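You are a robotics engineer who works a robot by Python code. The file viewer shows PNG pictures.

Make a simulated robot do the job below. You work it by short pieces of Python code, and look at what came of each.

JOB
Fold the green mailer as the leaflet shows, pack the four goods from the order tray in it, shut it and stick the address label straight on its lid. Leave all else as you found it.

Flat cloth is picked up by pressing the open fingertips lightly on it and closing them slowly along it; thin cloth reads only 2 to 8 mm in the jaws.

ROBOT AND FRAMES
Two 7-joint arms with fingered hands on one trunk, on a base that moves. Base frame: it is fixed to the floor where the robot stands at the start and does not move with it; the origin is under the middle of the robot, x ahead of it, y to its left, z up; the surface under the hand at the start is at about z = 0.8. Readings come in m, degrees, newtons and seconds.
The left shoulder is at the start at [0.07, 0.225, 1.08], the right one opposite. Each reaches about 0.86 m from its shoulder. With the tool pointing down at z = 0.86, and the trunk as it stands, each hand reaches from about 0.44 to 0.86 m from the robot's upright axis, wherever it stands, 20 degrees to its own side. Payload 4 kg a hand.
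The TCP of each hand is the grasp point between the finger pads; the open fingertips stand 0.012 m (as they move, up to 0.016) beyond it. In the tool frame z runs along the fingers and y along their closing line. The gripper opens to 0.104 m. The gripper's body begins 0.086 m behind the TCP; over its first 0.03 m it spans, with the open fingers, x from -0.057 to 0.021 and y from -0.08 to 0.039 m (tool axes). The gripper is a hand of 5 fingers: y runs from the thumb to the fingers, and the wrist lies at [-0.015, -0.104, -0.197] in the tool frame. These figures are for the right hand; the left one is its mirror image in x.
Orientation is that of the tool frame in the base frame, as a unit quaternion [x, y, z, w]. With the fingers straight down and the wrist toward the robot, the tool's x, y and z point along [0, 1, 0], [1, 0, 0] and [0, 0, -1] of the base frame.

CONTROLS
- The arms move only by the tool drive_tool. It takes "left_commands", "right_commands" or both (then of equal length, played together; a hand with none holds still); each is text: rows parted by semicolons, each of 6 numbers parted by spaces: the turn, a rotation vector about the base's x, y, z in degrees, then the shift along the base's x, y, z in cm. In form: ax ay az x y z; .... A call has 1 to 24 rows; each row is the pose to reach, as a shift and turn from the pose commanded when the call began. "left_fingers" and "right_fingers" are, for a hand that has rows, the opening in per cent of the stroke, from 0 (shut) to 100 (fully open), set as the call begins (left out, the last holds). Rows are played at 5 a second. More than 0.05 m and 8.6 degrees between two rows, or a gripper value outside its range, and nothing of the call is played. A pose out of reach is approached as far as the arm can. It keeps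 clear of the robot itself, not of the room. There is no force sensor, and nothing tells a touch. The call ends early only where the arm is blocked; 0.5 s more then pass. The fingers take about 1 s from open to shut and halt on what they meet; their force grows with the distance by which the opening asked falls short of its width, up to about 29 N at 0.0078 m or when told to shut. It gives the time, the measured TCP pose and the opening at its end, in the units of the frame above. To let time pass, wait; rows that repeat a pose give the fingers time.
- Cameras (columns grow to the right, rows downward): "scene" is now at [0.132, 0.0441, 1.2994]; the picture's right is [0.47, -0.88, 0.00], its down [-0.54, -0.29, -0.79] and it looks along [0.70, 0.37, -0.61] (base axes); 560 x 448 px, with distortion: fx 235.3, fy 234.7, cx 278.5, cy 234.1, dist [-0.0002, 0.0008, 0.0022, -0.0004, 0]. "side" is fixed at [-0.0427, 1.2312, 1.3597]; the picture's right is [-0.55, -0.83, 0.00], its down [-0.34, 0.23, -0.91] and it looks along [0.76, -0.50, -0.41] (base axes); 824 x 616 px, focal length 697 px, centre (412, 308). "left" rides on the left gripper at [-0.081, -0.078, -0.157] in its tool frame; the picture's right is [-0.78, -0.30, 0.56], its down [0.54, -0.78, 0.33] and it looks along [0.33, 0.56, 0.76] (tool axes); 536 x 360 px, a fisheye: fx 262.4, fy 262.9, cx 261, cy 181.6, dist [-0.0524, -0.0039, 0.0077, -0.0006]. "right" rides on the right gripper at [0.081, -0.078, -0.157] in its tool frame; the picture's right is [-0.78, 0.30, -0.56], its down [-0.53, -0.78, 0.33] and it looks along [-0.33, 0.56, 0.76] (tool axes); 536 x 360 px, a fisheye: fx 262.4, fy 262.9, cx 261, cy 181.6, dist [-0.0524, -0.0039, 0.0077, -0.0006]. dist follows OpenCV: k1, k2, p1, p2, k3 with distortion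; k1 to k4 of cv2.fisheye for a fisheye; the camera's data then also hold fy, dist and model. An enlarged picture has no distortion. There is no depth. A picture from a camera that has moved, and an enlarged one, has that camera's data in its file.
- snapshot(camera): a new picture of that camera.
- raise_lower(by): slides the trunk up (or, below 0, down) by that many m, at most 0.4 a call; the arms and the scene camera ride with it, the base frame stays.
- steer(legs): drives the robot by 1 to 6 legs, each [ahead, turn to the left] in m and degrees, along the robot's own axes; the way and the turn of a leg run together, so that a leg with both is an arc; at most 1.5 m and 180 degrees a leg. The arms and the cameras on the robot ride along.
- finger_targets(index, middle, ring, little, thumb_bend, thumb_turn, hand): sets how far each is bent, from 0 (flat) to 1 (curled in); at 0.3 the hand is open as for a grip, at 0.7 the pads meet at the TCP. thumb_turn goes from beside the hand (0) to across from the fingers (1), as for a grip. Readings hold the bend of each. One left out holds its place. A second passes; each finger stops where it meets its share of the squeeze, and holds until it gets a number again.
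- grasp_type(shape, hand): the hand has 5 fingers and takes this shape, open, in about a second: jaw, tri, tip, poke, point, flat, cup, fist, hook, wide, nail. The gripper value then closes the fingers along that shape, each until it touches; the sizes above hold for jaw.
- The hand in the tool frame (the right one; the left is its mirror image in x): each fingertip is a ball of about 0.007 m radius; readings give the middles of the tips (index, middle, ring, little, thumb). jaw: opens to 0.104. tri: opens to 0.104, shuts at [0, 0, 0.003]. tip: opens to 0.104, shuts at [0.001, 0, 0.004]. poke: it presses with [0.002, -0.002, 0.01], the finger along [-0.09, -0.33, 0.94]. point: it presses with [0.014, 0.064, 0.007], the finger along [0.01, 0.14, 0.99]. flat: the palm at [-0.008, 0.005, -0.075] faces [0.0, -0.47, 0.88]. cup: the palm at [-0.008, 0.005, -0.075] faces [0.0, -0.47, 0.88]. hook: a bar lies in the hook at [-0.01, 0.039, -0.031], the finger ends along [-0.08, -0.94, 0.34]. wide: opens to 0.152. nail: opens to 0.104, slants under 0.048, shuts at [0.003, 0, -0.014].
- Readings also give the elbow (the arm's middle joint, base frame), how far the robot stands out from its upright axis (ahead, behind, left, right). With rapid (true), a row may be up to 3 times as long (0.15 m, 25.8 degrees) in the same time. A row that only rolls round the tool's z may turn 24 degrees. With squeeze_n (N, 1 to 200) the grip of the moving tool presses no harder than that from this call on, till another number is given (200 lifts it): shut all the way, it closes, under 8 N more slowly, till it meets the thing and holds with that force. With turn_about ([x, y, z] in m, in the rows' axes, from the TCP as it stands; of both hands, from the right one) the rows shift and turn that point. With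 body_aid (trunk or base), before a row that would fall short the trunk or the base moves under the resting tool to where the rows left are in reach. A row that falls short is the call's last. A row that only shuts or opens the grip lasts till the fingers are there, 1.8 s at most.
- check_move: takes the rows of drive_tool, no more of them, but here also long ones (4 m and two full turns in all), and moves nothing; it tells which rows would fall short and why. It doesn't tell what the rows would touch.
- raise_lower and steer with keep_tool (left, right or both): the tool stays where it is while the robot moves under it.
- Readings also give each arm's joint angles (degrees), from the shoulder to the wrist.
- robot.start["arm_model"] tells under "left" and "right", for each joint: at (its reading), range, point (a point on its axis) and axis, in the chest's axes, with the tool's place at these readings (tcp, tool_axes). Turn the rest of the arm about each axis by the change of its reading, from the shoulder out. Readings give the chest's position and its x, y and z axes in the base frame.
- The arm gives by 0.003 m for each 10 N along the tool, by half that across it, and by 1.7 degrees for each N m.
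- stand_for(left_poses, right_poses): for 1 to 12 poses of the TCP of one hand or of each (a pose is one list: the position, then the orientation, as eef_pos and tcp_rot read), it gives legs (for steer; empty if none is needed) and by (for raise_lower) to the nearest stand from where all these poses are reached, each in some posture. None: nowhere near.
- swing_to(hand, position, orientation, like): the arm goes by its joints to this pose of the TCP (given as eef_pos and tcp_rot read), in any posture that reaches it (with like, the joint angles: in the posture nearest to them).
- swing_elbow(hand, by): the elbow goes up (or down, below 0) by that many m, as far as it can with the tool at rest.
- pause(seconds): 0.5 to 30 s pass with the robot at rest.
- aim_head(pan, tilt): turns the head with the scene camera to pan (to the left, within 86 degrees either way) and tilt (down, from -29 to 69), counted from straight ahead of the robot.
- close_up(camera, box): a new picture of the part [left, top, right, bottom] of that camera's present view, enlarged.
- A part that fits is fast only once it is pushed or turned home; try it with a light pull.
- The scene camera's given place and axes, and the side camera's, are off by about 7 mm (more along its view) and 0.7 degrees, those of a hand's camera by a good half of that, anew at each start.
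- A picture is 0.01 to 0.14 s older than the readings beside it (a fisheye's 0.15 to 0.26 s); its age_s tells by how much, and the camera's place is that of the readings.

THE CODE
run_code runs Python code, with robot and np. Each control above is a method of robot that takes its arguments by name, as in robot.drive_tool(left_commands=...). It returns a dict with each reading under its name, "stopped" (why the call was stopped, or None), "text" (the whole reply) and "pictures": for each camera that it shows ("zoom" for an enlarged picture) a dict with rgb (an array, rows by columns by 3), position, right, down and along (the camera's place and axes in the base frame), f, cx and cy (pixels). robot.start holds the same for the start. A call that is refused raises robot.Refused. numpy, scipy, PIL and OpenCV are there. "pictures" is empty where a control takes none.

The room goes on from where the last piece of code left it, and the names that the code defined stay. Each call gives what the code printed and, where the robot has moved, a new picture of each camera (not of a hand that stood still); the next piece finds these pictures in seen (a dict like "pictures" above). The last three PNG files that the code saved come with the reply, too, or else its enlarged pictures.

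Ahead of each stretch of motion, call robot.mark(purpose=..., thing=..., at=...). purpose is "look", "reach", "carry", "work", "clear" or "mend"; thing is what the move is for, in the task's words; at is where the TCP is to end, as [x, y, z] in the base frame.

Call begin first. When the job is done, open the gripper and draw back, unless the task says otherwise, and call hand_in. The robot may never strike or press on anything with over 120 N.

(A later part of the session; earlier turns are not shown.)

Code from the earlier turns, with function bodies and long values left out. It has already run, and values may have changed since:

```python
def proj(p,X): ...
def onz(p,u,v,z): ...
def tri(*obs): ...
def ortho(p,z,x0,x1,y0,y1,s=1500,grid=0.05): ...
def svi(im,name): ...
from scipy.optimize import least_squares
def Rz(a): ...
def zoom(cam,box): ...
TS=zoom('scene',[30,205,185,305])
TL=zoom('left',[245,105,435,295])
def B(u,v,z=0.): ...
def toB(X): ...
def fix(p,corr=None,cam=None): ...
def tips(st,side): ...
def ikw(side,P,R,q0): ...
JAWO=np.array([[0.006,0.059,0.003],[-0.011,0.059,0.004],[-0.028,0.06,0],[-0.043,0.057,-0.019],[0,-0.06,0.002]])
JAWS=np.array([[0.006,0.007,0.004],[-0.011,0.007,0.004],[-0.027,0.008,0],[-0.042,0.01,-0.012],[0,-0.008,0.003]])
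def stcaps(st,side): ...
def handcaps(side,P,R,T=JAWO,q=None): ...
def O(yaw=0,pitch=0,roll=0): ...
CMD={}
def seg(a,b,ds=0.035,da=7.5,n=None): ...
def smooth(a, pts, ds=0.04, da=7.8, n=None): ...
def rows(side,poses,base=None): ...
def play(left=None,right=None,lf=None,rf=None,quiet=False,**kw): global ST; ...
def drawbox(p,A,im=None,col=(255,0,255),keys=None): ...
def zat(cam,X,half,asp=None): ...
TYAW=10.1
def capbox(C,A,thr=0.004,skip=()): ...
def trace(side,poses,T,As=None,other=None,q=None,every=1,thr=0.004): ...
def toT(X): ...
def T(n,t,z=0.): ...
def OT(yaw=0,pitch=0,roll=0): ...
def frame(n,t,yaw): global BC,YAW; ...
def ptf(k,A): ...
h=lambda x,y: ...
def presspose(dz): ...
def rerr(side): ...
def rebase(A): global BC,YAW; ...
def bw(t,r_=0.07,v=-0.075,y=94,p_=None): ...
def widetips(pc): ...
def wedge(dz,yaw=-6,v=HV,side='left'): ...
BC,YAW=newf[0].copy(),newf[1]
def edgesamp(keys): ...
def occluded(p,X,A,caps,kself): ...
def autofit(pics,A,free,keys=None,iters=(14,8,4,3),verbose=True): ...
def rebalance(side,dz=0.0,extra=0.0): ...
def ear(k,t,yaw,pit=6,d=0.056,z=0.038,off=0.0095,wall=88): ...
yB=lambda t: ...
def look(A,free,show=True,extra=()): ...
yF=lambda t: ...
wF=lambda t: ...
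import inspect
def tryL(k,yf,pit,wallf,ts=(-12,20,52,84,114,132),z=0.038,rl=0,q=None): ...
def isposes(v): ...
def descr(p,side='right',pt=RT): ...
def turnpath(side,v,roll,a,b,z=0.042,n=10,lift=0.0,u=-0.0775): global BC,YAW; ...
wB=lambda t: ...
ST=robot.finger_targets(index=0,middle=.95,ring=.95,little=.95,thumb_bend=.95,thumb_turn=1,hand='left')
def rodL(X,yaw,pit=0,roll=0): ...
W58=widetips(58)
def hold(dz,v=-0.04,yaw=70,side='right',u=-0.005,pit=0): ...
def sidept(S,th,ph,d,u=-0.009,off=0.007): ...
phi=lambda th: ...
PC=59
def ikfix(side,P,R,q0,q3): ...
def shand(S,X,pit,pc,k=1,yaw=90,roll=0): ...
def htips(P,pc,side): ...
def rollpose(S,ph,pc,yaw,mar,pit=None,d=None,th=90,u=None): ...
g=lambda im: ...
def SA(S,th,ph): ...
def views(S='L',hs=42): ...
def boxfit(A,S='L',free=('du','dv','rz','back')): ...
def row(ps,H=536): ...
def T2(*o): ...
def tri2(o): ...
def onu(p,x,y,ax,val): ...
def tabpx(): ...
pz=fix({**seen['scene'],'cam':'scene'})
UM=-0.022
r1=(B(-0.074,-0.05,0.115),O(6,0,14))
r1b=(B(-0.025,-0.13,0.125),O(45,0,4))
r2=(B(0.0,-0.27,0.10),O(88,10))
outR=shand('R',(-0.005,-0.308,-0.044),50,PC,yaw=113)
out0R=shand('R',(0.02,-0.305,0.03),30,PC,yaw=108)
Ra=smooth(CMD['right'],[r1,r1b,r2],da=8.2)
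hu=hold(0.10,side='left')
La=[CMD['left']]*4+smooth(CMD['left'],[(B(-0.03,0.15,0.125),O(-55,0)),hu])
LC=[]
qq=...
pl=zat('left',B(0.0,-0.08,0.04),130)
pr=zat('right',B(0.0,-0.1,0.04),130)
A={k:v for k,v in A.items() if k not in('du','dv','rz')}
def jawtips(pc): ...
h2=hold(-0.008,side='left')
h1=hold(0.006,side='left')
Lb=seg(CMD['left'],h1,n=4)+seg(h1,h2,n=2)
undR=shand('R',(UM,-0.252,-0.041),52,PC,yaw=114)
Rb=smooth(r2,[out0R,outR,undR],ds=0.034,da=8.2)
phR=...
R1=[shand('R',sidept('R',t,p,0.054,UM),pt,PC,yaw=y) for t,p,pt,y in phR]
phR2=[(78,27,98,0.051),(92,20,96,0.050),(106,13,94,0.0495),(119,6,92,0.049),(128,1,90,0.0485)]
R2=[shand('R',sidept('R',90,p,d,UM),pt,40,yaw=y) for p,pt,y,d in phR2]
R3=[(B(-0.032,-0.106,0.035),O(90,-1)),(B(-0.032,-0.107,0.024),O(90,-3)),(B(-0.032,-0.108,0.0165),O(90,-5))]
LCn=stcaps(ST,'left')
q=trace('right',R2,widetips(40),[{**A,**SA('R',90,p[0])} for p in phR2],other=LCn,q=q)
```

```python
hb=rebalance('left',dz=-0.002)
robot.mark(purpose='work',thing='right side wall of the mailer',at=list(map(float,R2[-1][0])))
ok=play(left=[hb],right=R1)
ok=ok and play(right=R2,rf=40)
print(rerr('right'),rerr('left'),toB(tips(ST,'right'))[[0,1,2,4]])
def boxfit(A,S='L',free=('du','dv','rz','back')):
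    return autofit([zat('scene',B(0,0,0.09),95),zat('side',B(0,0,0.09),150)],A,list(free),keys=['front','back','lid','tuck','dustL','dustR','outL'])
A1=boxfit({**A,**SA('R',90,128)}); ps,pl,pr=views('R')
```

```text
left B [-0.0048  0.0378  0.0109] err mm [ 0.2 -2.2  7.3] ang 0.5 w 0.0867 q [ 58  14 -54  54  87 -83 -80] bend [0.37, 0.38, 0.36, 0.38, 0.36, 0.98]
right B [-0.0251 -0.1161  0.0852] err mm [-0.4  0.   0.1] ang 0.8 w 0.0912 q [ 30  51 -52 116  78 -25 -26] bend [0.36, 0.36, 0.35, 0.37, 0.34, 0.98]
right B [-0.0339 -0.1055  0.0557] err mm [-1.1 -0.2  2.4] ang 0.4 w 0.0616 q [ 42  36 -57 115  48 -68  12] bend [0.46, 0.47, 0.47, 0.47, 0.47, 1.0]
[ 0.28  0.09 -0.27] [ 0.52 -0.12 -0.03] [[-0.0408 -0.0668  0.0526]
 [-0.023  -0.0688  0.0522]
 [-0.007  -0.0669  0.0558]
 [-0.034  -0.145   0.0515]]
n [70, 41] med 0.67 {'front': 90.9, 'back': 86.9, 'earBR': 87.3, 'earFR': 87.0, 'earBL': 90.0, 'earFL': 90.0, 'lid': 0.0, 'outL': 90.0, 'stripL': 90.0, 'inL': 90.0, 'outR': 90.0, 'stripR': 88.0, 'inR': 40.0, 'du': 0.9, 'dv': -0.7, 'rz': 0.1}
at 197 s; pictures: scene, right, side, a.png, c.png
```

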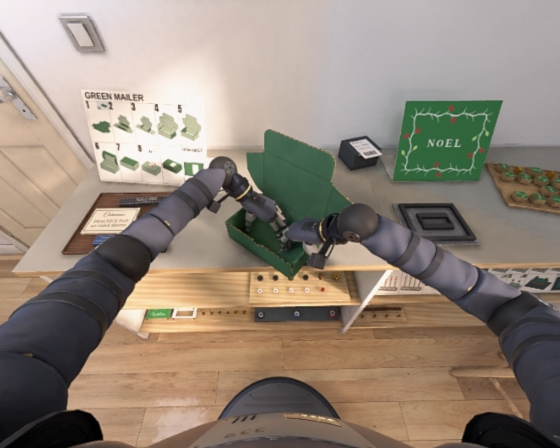

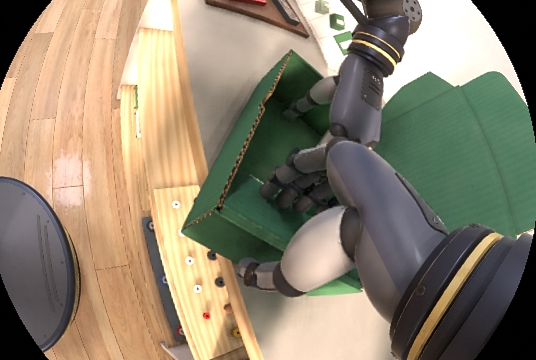

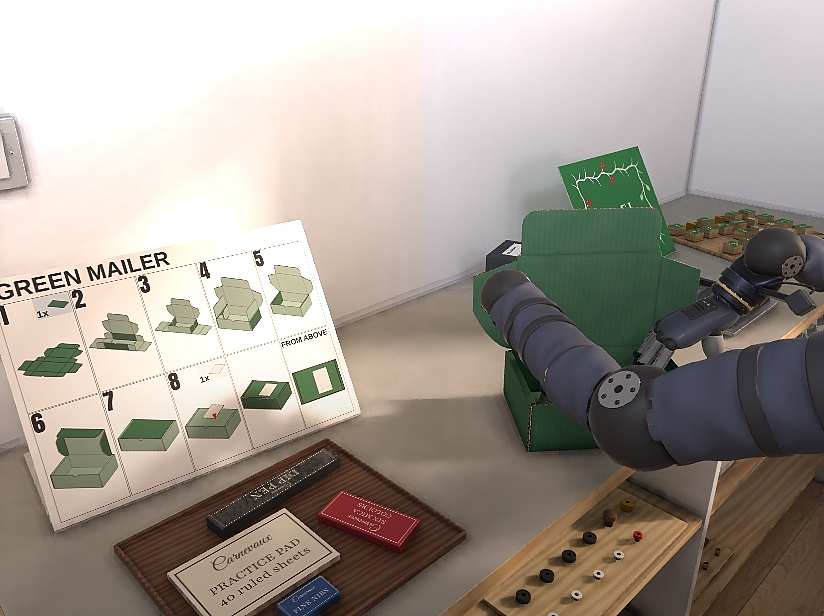

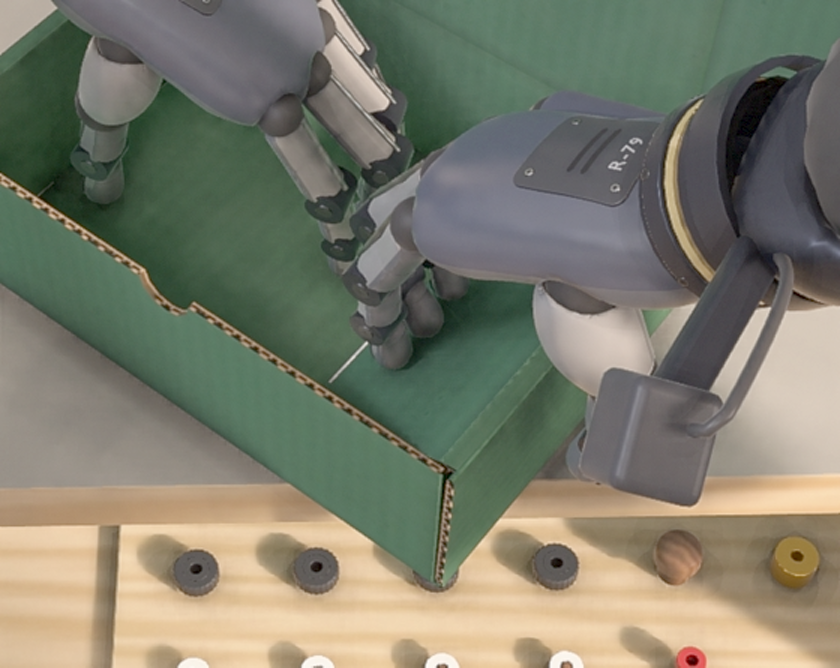

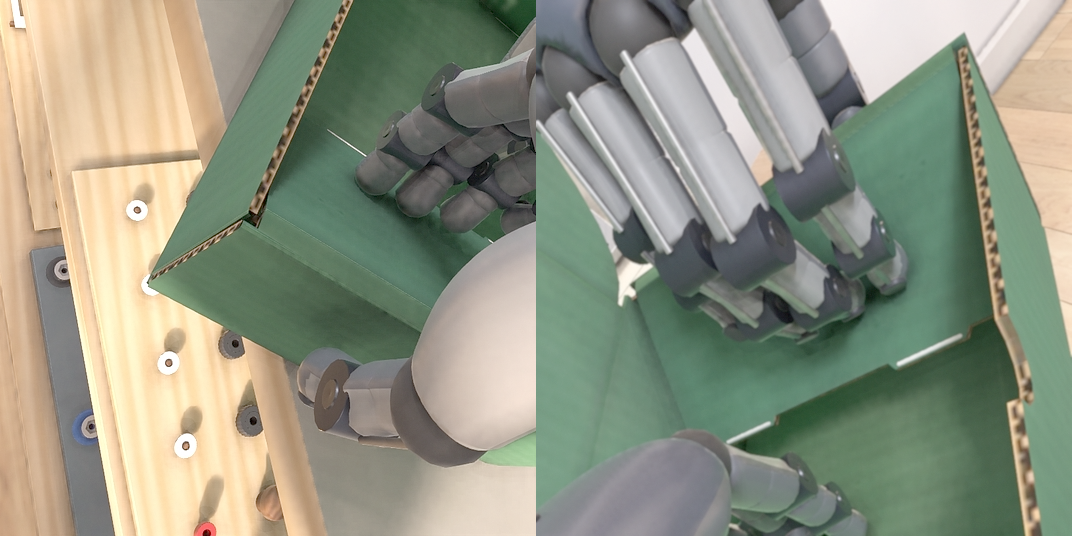

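```python
R3=[(B(-0.032,-0.1065,0.036),O(90,-1)),(B(-0.032,-0.108,0.025),O(90,-3)),(B(-0.032,-0.1095,0.0175),O(90,-5))]
robot.mark(purpose='work',thing='right inner panel of the mailer',at=list(map(float,R3[-1][0])))
play(right=R3,rf=22); X=toB(tips(ST,'right')); print(rerr('right'),X[[0,1,2,4]])
if X[1,2]<0.0175 and abs(X[1,1])>0.078:
    play(right=[R3[-1]]*4,rf=0,squeeze_n=200); print(rerr('right'),toB(tips(ST,'right'))[[0,1,2,4]])
A1=boxfit({**A,**SA('R',90,175)}); ps,pl,pr=views('R')
```

```text
right B [-0.0316 -0.1093  0.0183] err mm [0.4 0.2 0.8] ang 0.3 w 0.0437 q [ 42  33 -60 110  48 -70  10] bend [0.53, 0.51, 0.53, 0.55, 0.55, 1.0]
[ 0.27 -0.04 -0.19] [[-0.0369 -0.0808  0.0113]
 [-0.0203 -0.0773  0.0112]
 [-0.005  -0.0796  0.0159]
 [-0.0317 -0.1331  0.0175]]
n [71, 44] med 0.66 {'front': 90.9, 'back': 86.9, 'earBR': 87.3, 'earFR': 87.0, 'earBL': 90.0, 'earFL': 90.0, 'lid': 0.0, 'outL': 90.0, 'stripL': 90.0, 'inL': 90.0, 'outR': 90.0, 'stripR': 88.0, 'inR': 87.0, 'du': 0.8, 'dv': -0.7, 'rz': 0.1}
at 198 s; pictures: scene, right, side, a.png, c.png
```

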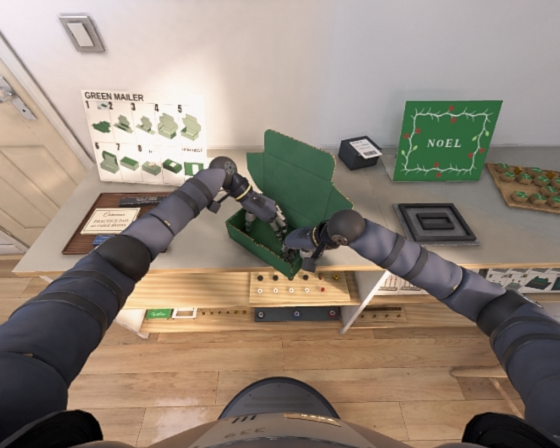

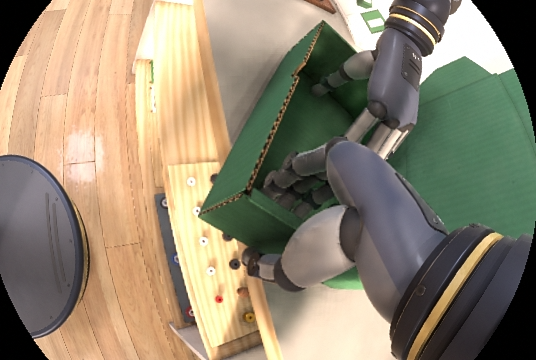

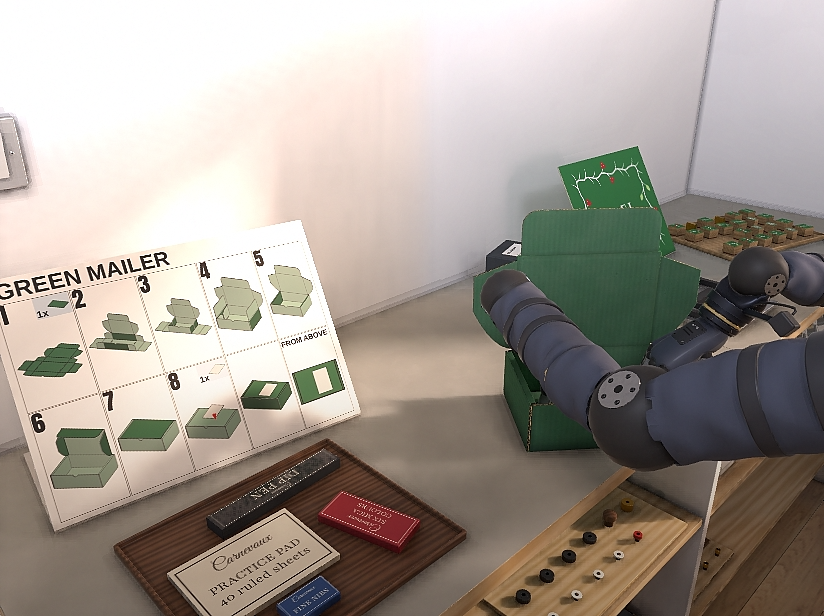

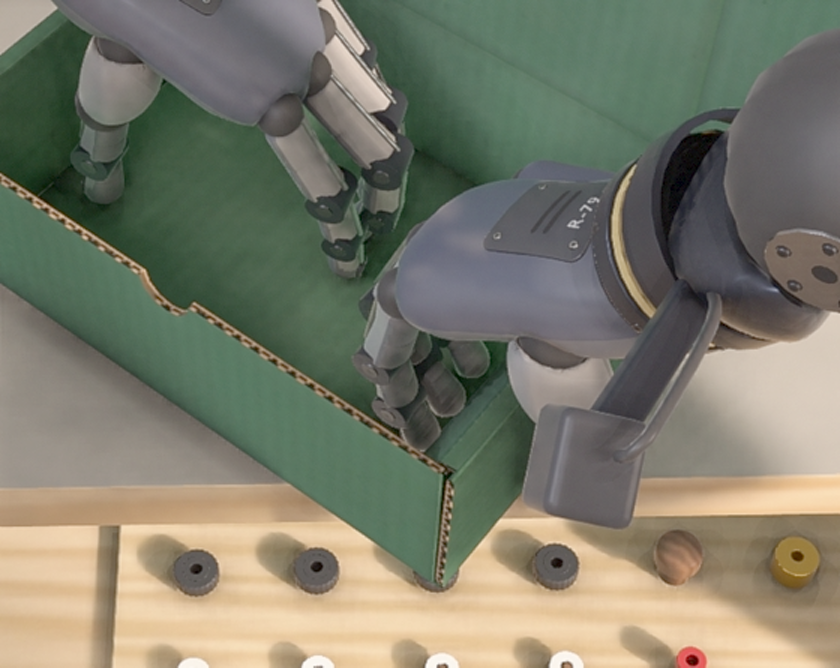

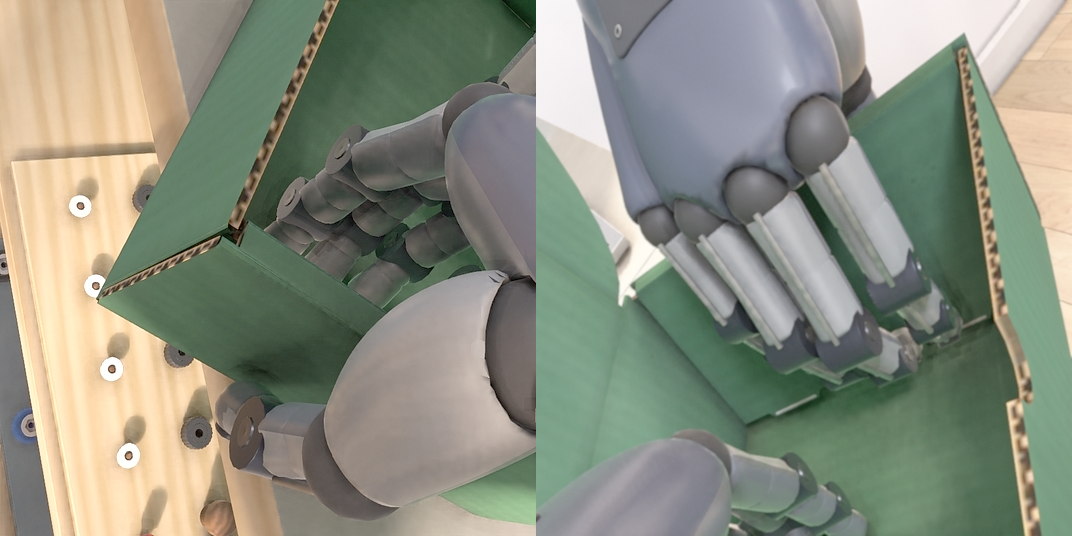

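```python
cR=(B(-0.032,-0.1105,0.0185),O(90,-5))
robot.mark(purpose='work',thing='right inner panel of the mailer',at=list(map(float,cR[0])))
play(right=[cR]*4,rf=0,squeeze_n=200); print(rerr('right'),toB(tips(ST,'right'))[[0,1,2,4]])
A1=boxfit({**A,**SA('R',90,178)}); ps,pl,pr=views('R')
```

```text
right B [-0.032  -0.1102  0.0193] err mm [0.  0.3 0.8] ang 0.4 w 0.0285 q [ 42  34 -60 110  48 -70  10] bend [0.57, 0.57, 0.54, 0.62, 0.61, 1.0]
[ 0.38 -0.01 -0.19] [[-0.0382 -0.0878  0.0134]
 [-0.0208 -0.0887  0.0142]
 [-0.005  -0.0823  0.0176]
 [-0.0324 -0.1256  0.0187]]
n [72, 43] med 0.73 {'front': 90.9, 'back': 86.9, 'earBR': 87.3, 'earFR': 87.0, 'earBL': 90.0, 'earFL': 90.0, 'lid': 0.0, 'outL': 90.0, 'stripL': 90.0, 'inL': 90.0, 'outR': 90.0, 'stripR': 88.0, 'inR': 90.0, 'du': 0.9, 'dv': -0.7, 'rz': 0.1}
at 200 s; pictures: scene, right, side, a.png, c.png
```

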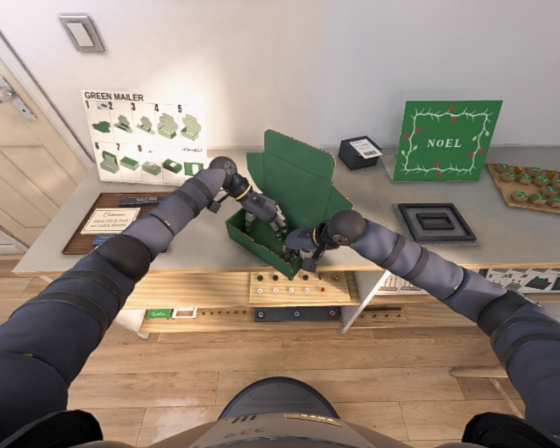

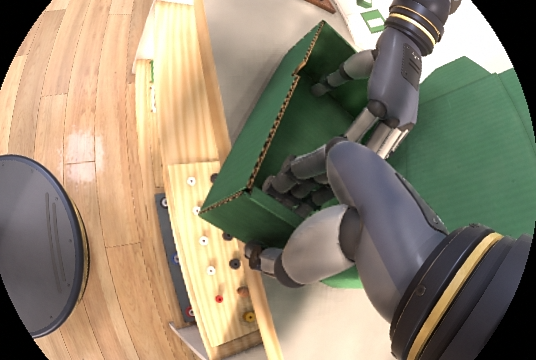

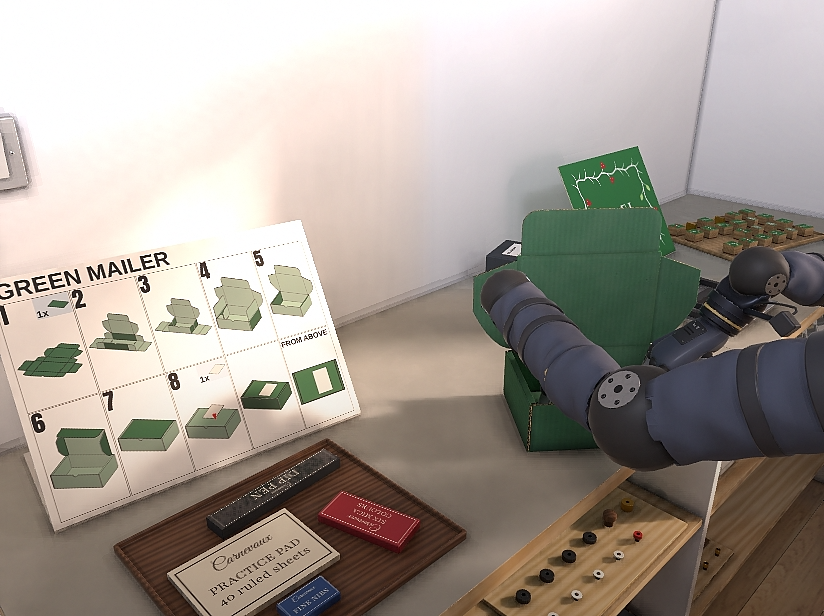

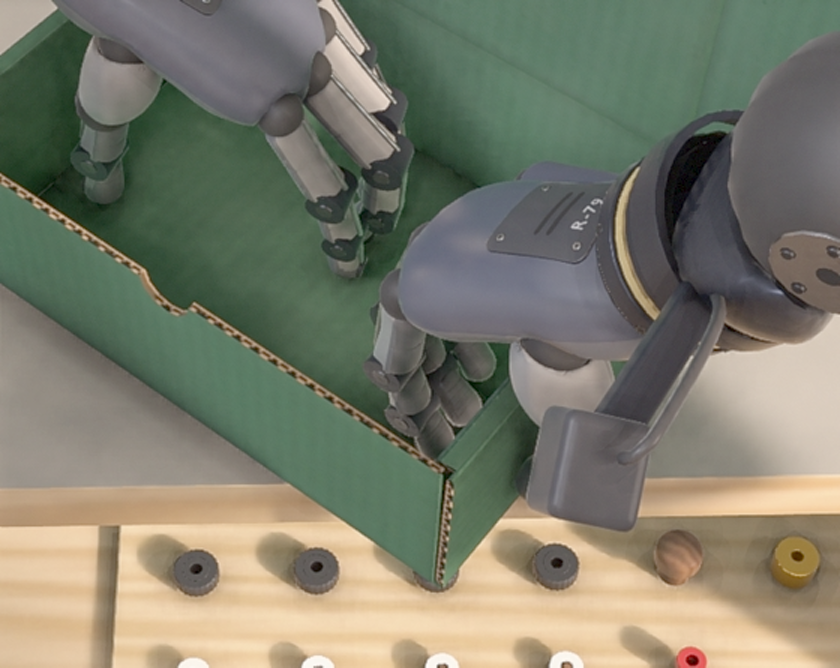

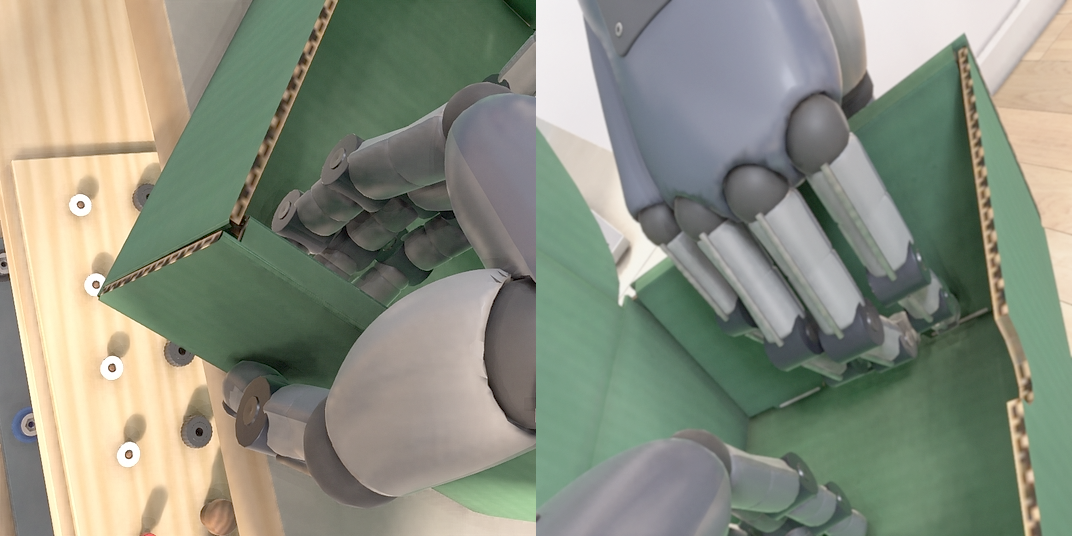

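```python
cR=(B(-0.032,-0.109,0.016),O(90,-5))
robot.mark(purpose='work',thing='right inner panel of the mailer',at=list(map(float,cR[0])))
play(right=[cR],rf=23); print(toB(tips(ST,'right'))[[0,1,2,4]])
play(right=[cR]*4,rf=0,squeeze_n=200); print(rerr('right'),toB(tips(ST,'right'))[[0,1,2,4]])
A1=boxfit({**A,**SA('R',90,178)}); ps,pl,pr=views('R')
```

```text
right B [-0.0318 -0.1092  0.0167] err mm [ 0.2 -0.2  0.7] ang 0.5 w 0.0348 q [ 42  33 -60 110  47 -70  10] bend [0.55, 0.55, 0.57, 0.6, 0.59, 1.0]
[[-0.0375 -0.0825  0.0106]
 [-0.0215 -0.0828  0.0111]
 [-0.0045 -0.0841  0.0147]
 [-0.032  -0.1299  0.0166]]
right B [-0.0315 -0.1119  0.0122] err mm [ 0.5 -2.9 -3.8] ang 0.1 w 0.0235 q [ 42  34 -60 110  47 -70  10] bend [0.63, 0.62, 0.61, 0.63, 0.64, 1.0]
[-0.    0.13 -0.06] [[-0.0375 -0.0937  0.0073]
 [-0.0206 -0.0929  0.0087]
 [-0.0051 -0.0928  0.0112]
 [-0.032  -0.1209  0.0132]]
n [71, 51] med 0.73 {'front': 90.9, 'back': 86.9, 'earBR': 87.3, 'earFR': 87.0, 'earBL': 90.0, 'earFL': 90.0, 'lid': 0.0, 'outL': 90.0, 'stripL': 90.0, 'inL': 90.0, 'outR': 90.0, 'stripR': 88.0, 'inR': 90.0, 'du': 1.4, 'dv': 4.8, 'rz': -0.4}
at 203 s; pictures: scene, right, side, a.png, c.png
```

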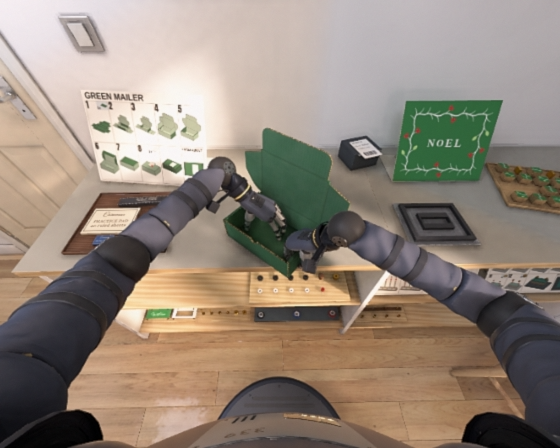

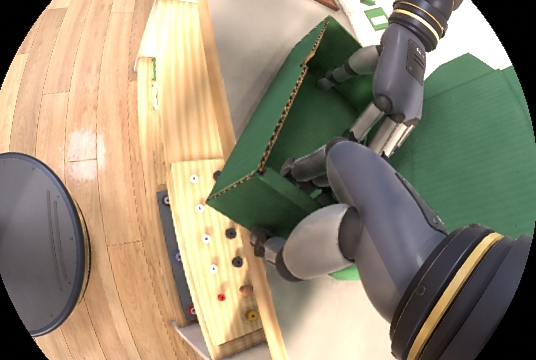

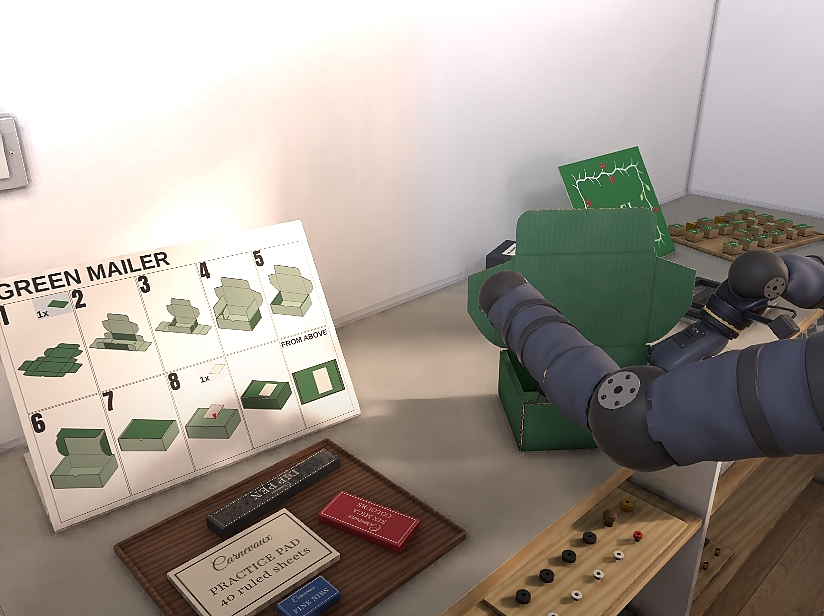

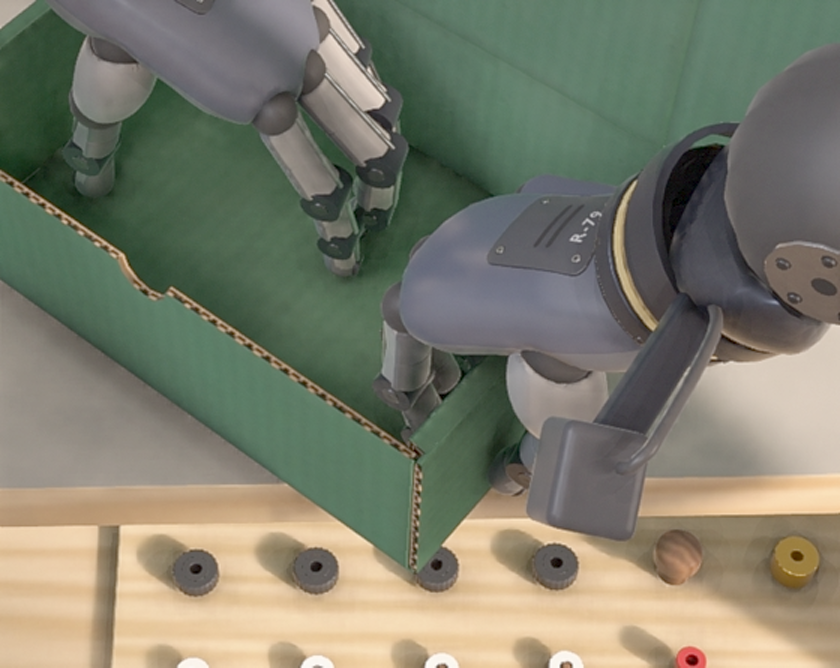

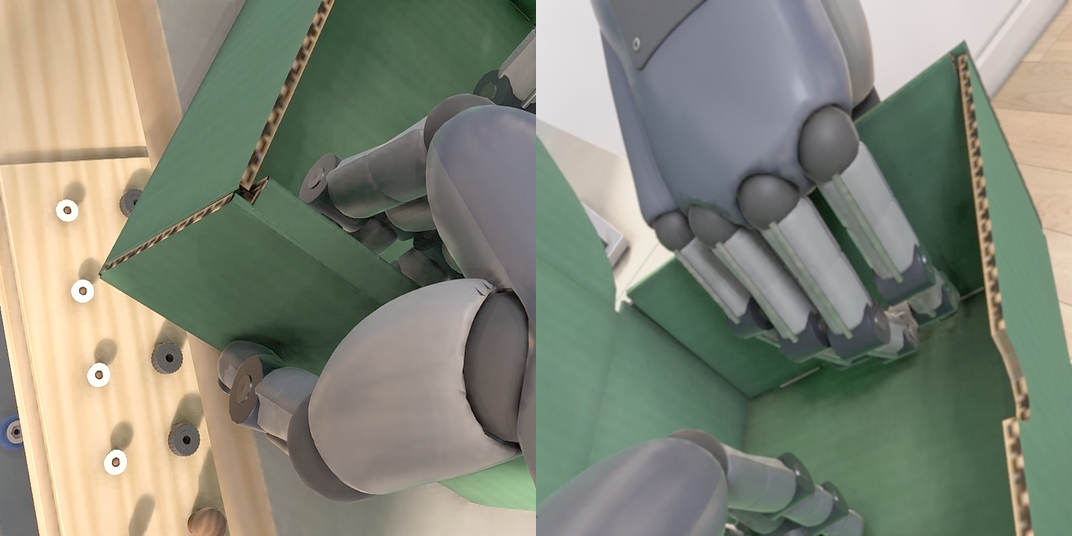

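```python
c2=[(B(-0.032,-0.1125,0.0155),O(90,-5)),(B(-0.032,-0.115,0.015),O(90,-5))]
robot.mark(purpose='work',thing='right inner panel of the mailer',at=list(map(float,c2[-1][0])))
play(right=c2); print(rerr('right'),toB(tips(ST,'right'))[[0,1,2,4]])
A1=boxfit({**A1,**SA('R',90,178)}); ps,pl,pr=views('R')
```

```text
right B [-0.0326 -0.1146  0.015 ] err mm [-0.6  0.4 -0. ] ang 0.2 w 0.0127 q [ 42  34 -60 111  48 -69  10] bend [0.65, 0.65, 0.65, 0.65, 0.69, 1.0]
[0.11 0.17 0.05] [[-0.0384 -0.1002  0.0101]
 [-0.0219 -0.0999  0.0109]
 [-0.0054 -0.0994  0.0147]
 [-0.0332 -0.1179  0.0139]]
n [72, 51] med 0.73 {'front': 90.9, 'back': 86.9, 'earBR': 87.3, 'earFR': 87.0, 'earBL': 90.0, 'earFL': 90.0, 'lid': 0.0, 'outL': 90.0, 'stripL': 90.0, 'inL': 90.0, 'outR': 90.0, 'stripR': 88.0, 'inR': 90.0, 'du': 1.7, 'dv': 6.6, 'rz': -0.1}
at 204 s; pictures: scene, right, side, a.png, c.png
```

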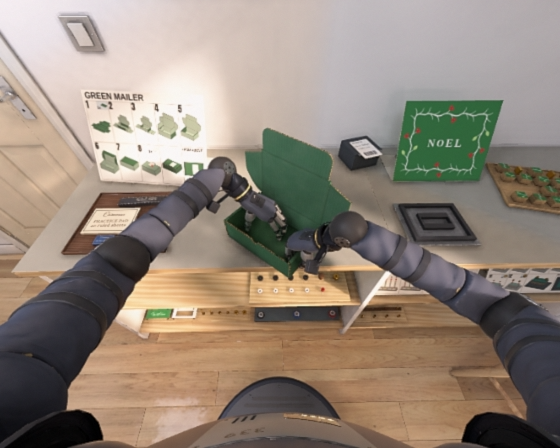

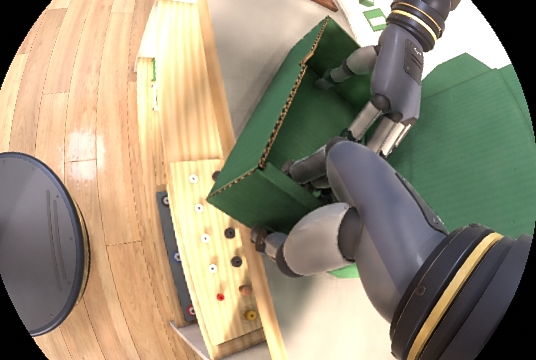

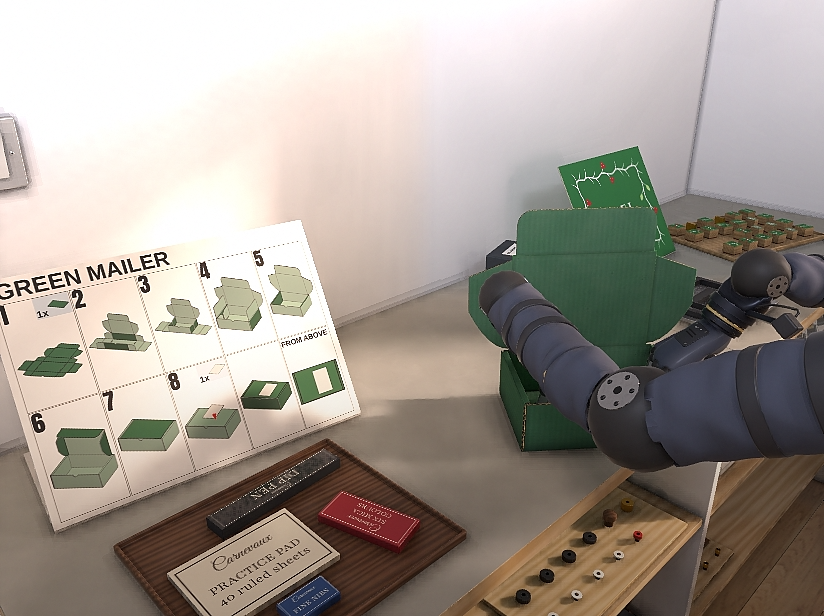

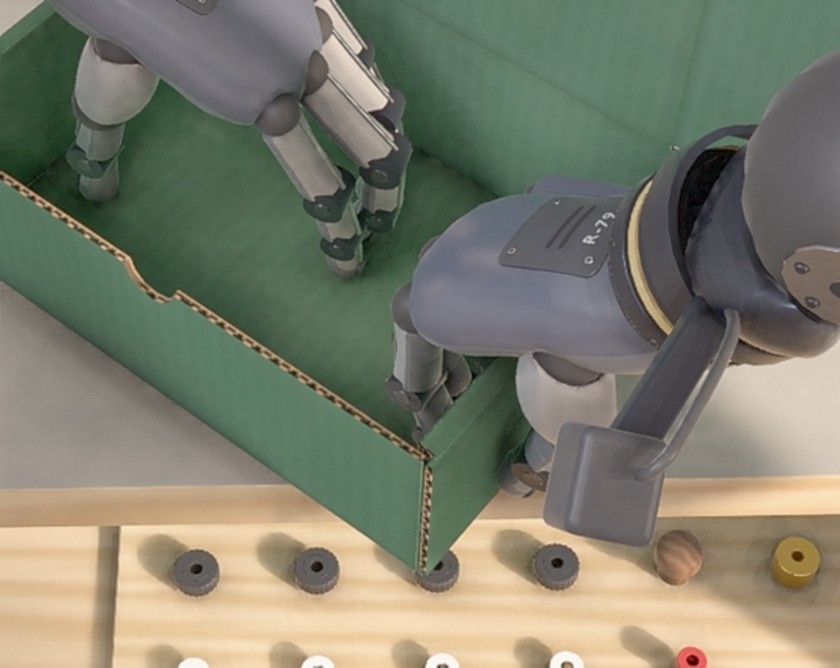

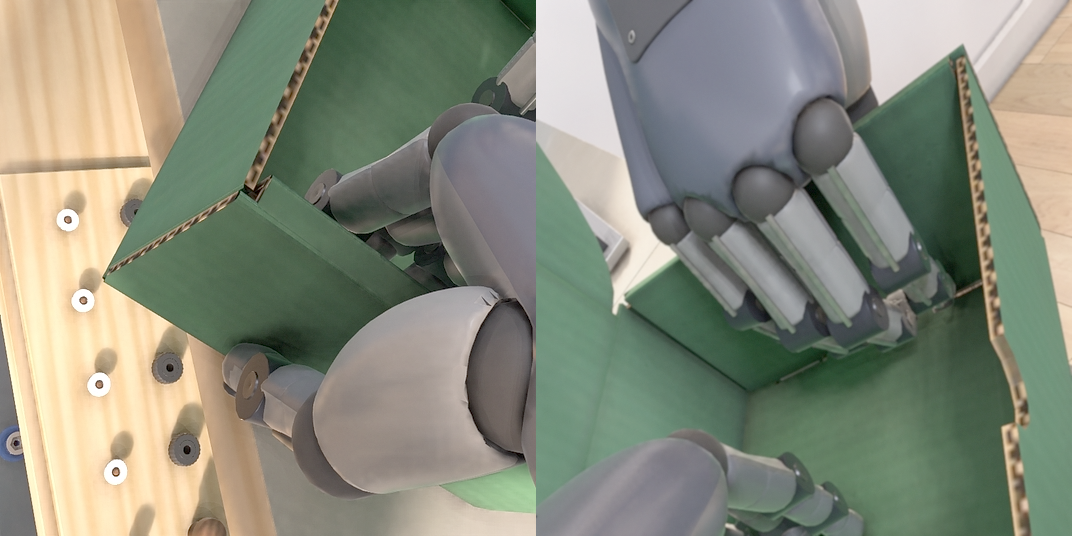

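```python
for nm in ('ZTs','TS','TL'):
    p=globals()[nm]; print(nm,p['rgb'].shape,p.get('cam'),np.round(p['position'],3),p['f'],p.get('model'))
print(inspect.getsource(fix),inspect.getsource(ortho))
GS=fix(zoom('side',[150,425,430,616])); svi(GS['rgb'],'a.png'); svi(TS['rgb'],'b.png'); svi(TL['rgb'],'c.png')
```

```text
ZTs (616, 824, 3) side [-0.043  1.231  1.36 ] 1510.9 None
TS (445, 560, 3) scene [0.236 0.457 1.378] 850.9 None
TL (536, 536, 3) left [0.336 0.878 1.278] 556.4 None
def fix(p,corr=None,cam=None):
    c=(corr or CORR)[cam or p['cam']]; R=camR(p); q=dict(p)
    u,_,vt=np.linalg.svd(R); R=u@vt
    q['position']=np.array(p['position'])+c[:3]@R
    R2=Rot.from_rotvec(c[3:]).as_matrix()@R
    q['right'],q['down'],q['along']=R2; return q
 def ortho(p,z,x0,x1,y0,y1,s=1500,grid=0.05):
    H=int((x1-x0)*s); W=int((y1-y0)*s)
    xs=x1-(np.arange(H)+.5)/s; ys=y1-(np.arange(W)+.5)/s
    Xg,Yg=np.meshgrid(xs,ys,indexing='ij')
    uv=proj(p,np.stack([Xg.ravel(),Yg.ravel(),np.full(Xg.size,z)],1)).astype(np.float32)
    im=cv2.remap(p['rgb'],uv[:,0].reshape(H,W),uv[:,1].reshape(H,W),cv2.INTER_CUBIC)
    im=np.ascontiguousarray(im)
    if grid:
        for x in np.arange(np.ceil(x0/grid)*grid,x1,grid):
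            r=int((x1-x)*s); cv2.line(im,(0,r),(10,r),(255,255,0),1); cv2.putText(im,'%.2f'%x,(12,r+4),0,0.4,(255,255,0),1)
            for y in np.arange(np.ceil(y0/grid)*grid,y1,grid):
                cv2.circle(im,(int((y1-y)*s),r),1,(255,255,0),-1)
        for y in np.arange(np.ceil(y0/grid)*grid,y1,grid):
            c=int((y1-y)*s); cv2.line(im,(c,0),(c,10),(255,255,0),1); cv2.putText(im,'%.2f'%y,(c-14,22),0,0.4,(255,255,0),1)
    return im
at 204 s; pictures: a.png, b.png, c.png
```

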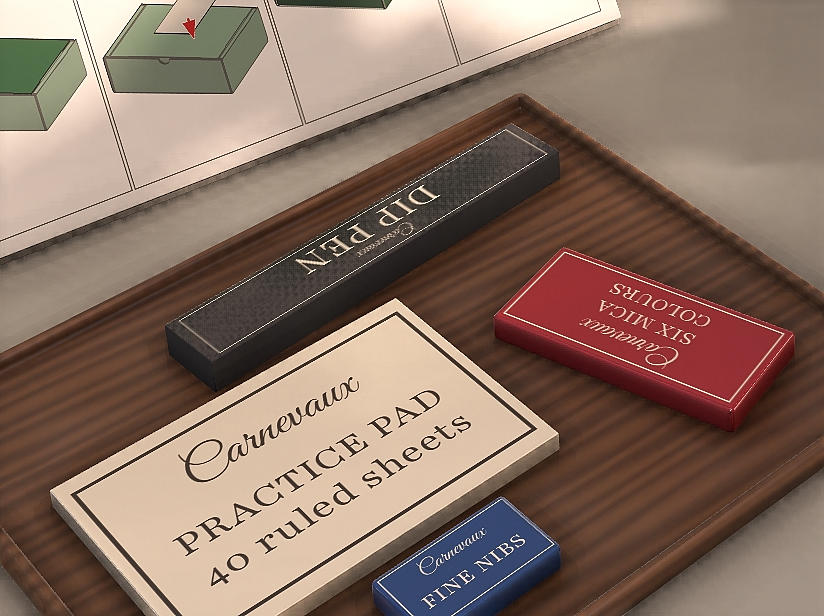

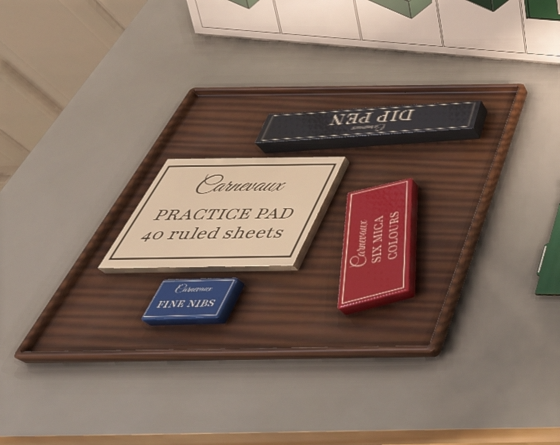

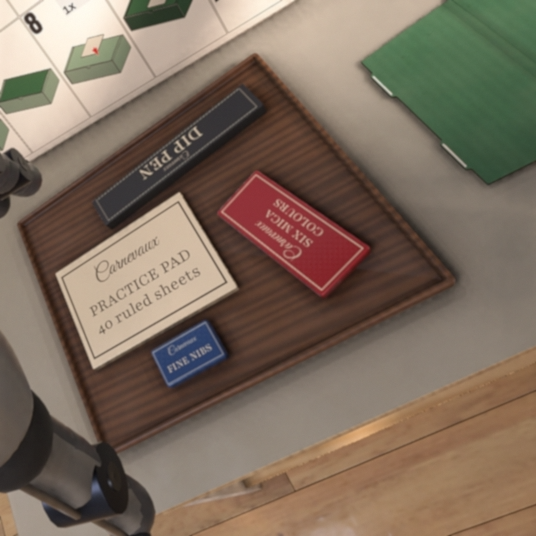

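```python
TSf=fix(TS); TLf=fix(TL)
# corners order: back-right, near-right, near-left, back-left
OB={'pen':[(GS,[(511,123),(559,151),(214,362),(166,323)]),(TSf,[(483,101),(487,128),(256,143),(265,114)]),(TLf,[(243,84),(265,106),(108,224),(95,202)])],
    'pad':[(GS,[(396,297),(559,433),None,(50,492)]),(TSf,[(348,156),(297,266),(98,266),(166,159)]),(TLf,[(181,191),(239,287),(93,368),(55,274)])],
    'red':[(GS,[(563,247),(795,333),(734,413),(495,316)]),(TSf,[(416,177),(414,293),(337,308),(348,192)]),(TLf,[(257,170),(371,249),(324,296),(218,212)])],
    'blue':[(GS,[(503,497),(560,546),None,(372,583)]),(TSf,[(239,279),(219,317),(142,318),(163,279)]),(TLf,[(207,319),(228,356),(168,390),(152,350)])]}
def gcorn(x,z=None):
    n,t,y,a,b,zt=x; Rr=Rz(y)[:2,:2]; return np.array([T(*(np.array([n,t])+Rr@[sa*a/2,sb*b/2]),(zt if z is None else z)-0.003) for sa,sb in((1,-1),(-1,-1),(-1,1),(1,1))])
def gfit(ob,x0):
    def f(x):
        C=gcorn(x); r=[]
        for p,pts in ob:
            for c,q in zip(C,pts):
                if q: r.append((proj(p,c)[0]-q)/p['f']*np.linalg.norm(c-p['position'])*1000)
        return np.concatenate(r)
    s=least_squares(f,x0,x_scale=[1,1,500,1,1,1],loss='soft_l1'); print(s.x.round(4),'res',np.linalg.norm(s.fun.reshape(-1,2),axis=1).round(1)); return s.x
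print(T(0,0,0))
G={}
for k in OB: print(k,end=' '); G[k]=gfit(OB[k],[0.18,0.5,0,0.05,0.05,0.02])
for k,i,q in(('pen',1,(559,180)),('pad',1,(559,449)),('red',2,(733,431)),('blue',1,(560,568))):
    zs=np.linspace(0,0.03,301); e=[abs(proj(GS,gcorn(G[k],z)[i])[0][1]-proj(GS,gcorn(G[k])[i])[0][1]-(q[1]-OB[k][0][1][i][1])) for z in zs]; print(k,'bottom z',zs[np.argmin(e)].round(4))
print('tray',[toT(tri((GS,*a),(TSf,*b),(TLf,*c))[0]).round(3) for a,b,c in(((522,94),(525,86),(255,53)),)],[toT(tri((TSf,*b),(TLf,*c))[0]).round(3) for b,c in(((438,350),(457,281)),((15,354),(103,455)),((192,88),(17,224)))])
```

```text
[0.4446 0.4993 0.803 ]
pen [0.2609 0.4424 4.2776 0.0316 0.1799 0.0205] res [ 0.6  0.5  0.4  1.2  0.8 11.8  0.2  5.   1.   2.   0.8  1.5]
pad [0.1761 0.5295 0.1021 0.1048 0.151  0.0132] res [0.7 0.8 2.  0.6 1.3 2.3 1.1 0.2 2.1 0.4 1.2]
red [ 0.1429  0.3963 16.8383  0.1104  0.0497  0.017 ] res [0.8 1.3 0.2 0.8 2.1 3.8 2.1 1.1 0.9 1.2 1.  0.6]
blue [0.0945 0.5177 0.199  0.0322 0.0559 0.0161] res [0.6 0.4 0.3 0.4 0.7 1.1 1.4 0.3 2.4 4.6 0.4]
pen bottom z 0.0049
pad bottom z 0.0055
red bottom z 0.0083
blue bottom z 0.006
tray [array([0.311, 0.328, 0.006])] [array([0.053, 0.326, 0.005]), array([0.054, 0.628, 0.007]), array([0.314, 0.631, 0.004])]
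at 204 s; pictures: none, as the robot has not moved
```

```python
rebase(A1); A.update(outR=90,stripR=90,inR=90,earBR=90,earFR=90,front=90,back=87)
n0,t0=toT(B(0,0))[:2]; y0=YAW-TYAW
def carrypath(pose,a,b,n,lift=0.0):
    Ra=Rz(TYAW+a[2]); Ca=T(a[0],a[1]); out=[]
    for s in np.linspace(0,1,n+1)[1:]:
        x=np.array(a)+(np.array(b)-np.array(a))*s; dR=Rz(x[2]-a[2])
        out.append((T(x[0],x[1])+dR@(pose[0]-Ca)+[0,0,lift*np.sin(np.pi*s)**0.5 if s<1 else 0],dR@pose[1]))
    return out
BOX=(0.125,0.01,0)
Pc=carrypath(CMD['right'],(n0,t0,y0),BOX,9,0.002)
padup=(T(0.174,0.563,0.085),OT(0,0))
La=smooth(CMD['left'],[(CMD['left'][0]+[0,0,0.135]+Rz(YAW)@[-0.015,0,0],O(-66,0)),(T(0.10,0.25,0.15),OT(-65,0)),(T(0.15,0.5,0.13),OT(-12,0)),padup],da=8.3,ds=0.042)
print(len(La))
trace('left',La,W58,A,other=stcaps(ST,'right'),thr=0.015,every=2)
for p in La: print(toT(p[0]).round(2),end=' ')
print(); print(robot.check_move(left_commands=rows('left',La))['text'][:100]); print(robot.check_move(right_commands=rows('right',Pc))['text'][:100]); trace('right',Pc,widetips(5),{},thr=-1,every=4)
```

```text
centre n,t [0.0981 0.0086] yaw -39.0
16
0 [ 59  17 -53  60  88 -85 -74]  (0.043, 'f0b', 'f2a') {}
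2 [ 61  24 -50  73  89 -88 -60]  (0.074, 'f0b', 'f1a') {}
4 [ 59  36 -45  84  89 -86 -48]  (0.144, 'f0b', 'palm') {}
6 [ 54  47 -40  88  88 -81 -40]  (0.221, 'f0b', 'f0a') {}
8 [ 50  55 -36  88  86 -75 -33]  (0.304, 'f0b', 'f0a') {}
10 [ 47  60 -34  84  84 -70 -26]  (0.338, 'upper', 'upper') {}
12 [ 47  62 -33  76  79 -66 -20]  (0.338, 'upper', 'upper') {}
14 [ 49  60 -34  63  73 -61 -15]  (0.338, 'upper', 'upper') {}
15 [ 51  57 -35  53  71 -58 -16]  (0.338, 'upper', 'upper') {}
[0.11 0.04 0.04] [0.11 0.05 0.08] [0.1  0.07 0.12] [0.1  0.11 0.14] [0.1  0.15 0.14] [0.1  0.19 0.15] [0.1  0.23 0.15] [0.11 0.26 0.15] [0.11 0.3  0.14] [0.12 0.34 0.14] [0.13 0.38 0.14] [0.13 0.42 0.14] [0.14 0.46 0.13] [0.15 0.49 0.12] [0.16 0.53 0.11] [0.17 0.56 0.08] 
every row is in reach
left fingertips at the last pose, as now bent (base frame): [[0.568, 1.086, 0.
every row is in reach
right fingertips at the last pose, as now bent (base frame): [[0.545, 0.419, 0
0 [ 43  35 -59 108  53 -68   3]   {}
4 [ 48  34 -58  94  71 -68 -27]   {}
8 [ 55  27 -58  75  83 -75 -57]   {}
at 204 s; pictures: scene, side
```

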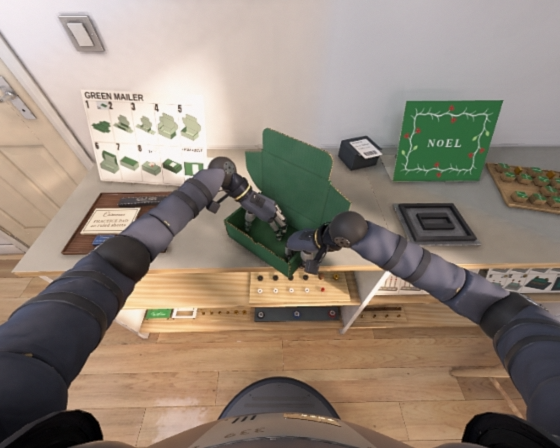

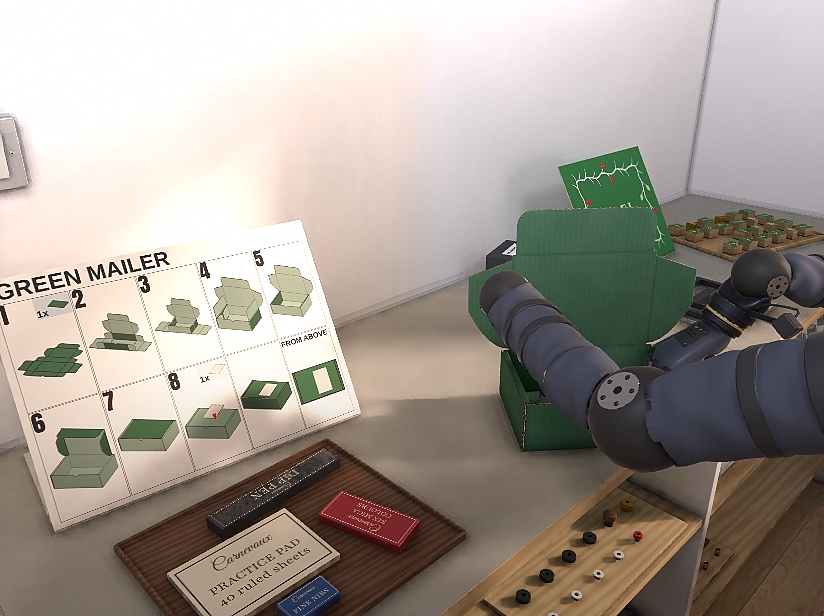

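```python
La=smooth(CMD['left'],[(CMD['left'][0]+[0,0,0.15]+Rz(YAW)@[-0.012,-0.004,0],O(-67,0)),(T(0.10,0.25,0.155),OT(-65,0)),(T(0.15,0.5,0.13),OT(-12,0)),padup],da=8.3,ds=0.042)
hit=[capbox(handcaps('left',*p,W58,None),A,0.006) for p in La[:5]]; print(hit)
if not any(hit):
    robot.mark(purpose='clear',thing='floor of the mailer',at=list(map(float,La[4][0])))
    play(left=La[:5],quiet=True)
    seat=(Pc[-1][0]+[0,0,-0.0035],Pc[-1][1])
    robot.mark(purpose='carry',thing='mailer',at=list(map(float,seat[0])))
    play(left=La[5:],right=Pc+[seat],lf=82)
    frame(*BOX); A=look(A,['du','dv','rz','back','lid'])
```

```text
[{}, {}, {}, {}, {}]
left B [-0.2916  0.4778  0.0854] err mm [-1.7 -0.8  0.4] ang 0.5 w 0.1249 q [ 51  57 -35  54  71 -58 -16] bend [0.25, 0.24, 0.23, 0.17, 0.0, 1.0]
right B [ 0.0696 -0.0965  0.0127] err mm [-0.9  1.1  1.2] ang 0.1 w 0.0101 q [ 55  27 -59  75  83 -75 -57] bend [0.65, 0.66, 0.69, 0.65, 0.69, 1.0]
n [71, 76] med 0.65 {'front': 90.0, 'back': 90.0, 'earBR': 90.0, 'earFR': 90.0, 'earBL': 90.0, 'earFL': 90.0, 'lid': -5.4, 'outL': 90.0, 'stripL': 90.0, 'inL': 90.0, 'outR': 90.0, 'stripR': 90.0, 'inR': 90.0, 'du': 11.4, 'dv': -5.6, 'rz': -7.1}
at 209 s; pictures: scene, right, left, side, a.png, b.png
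```

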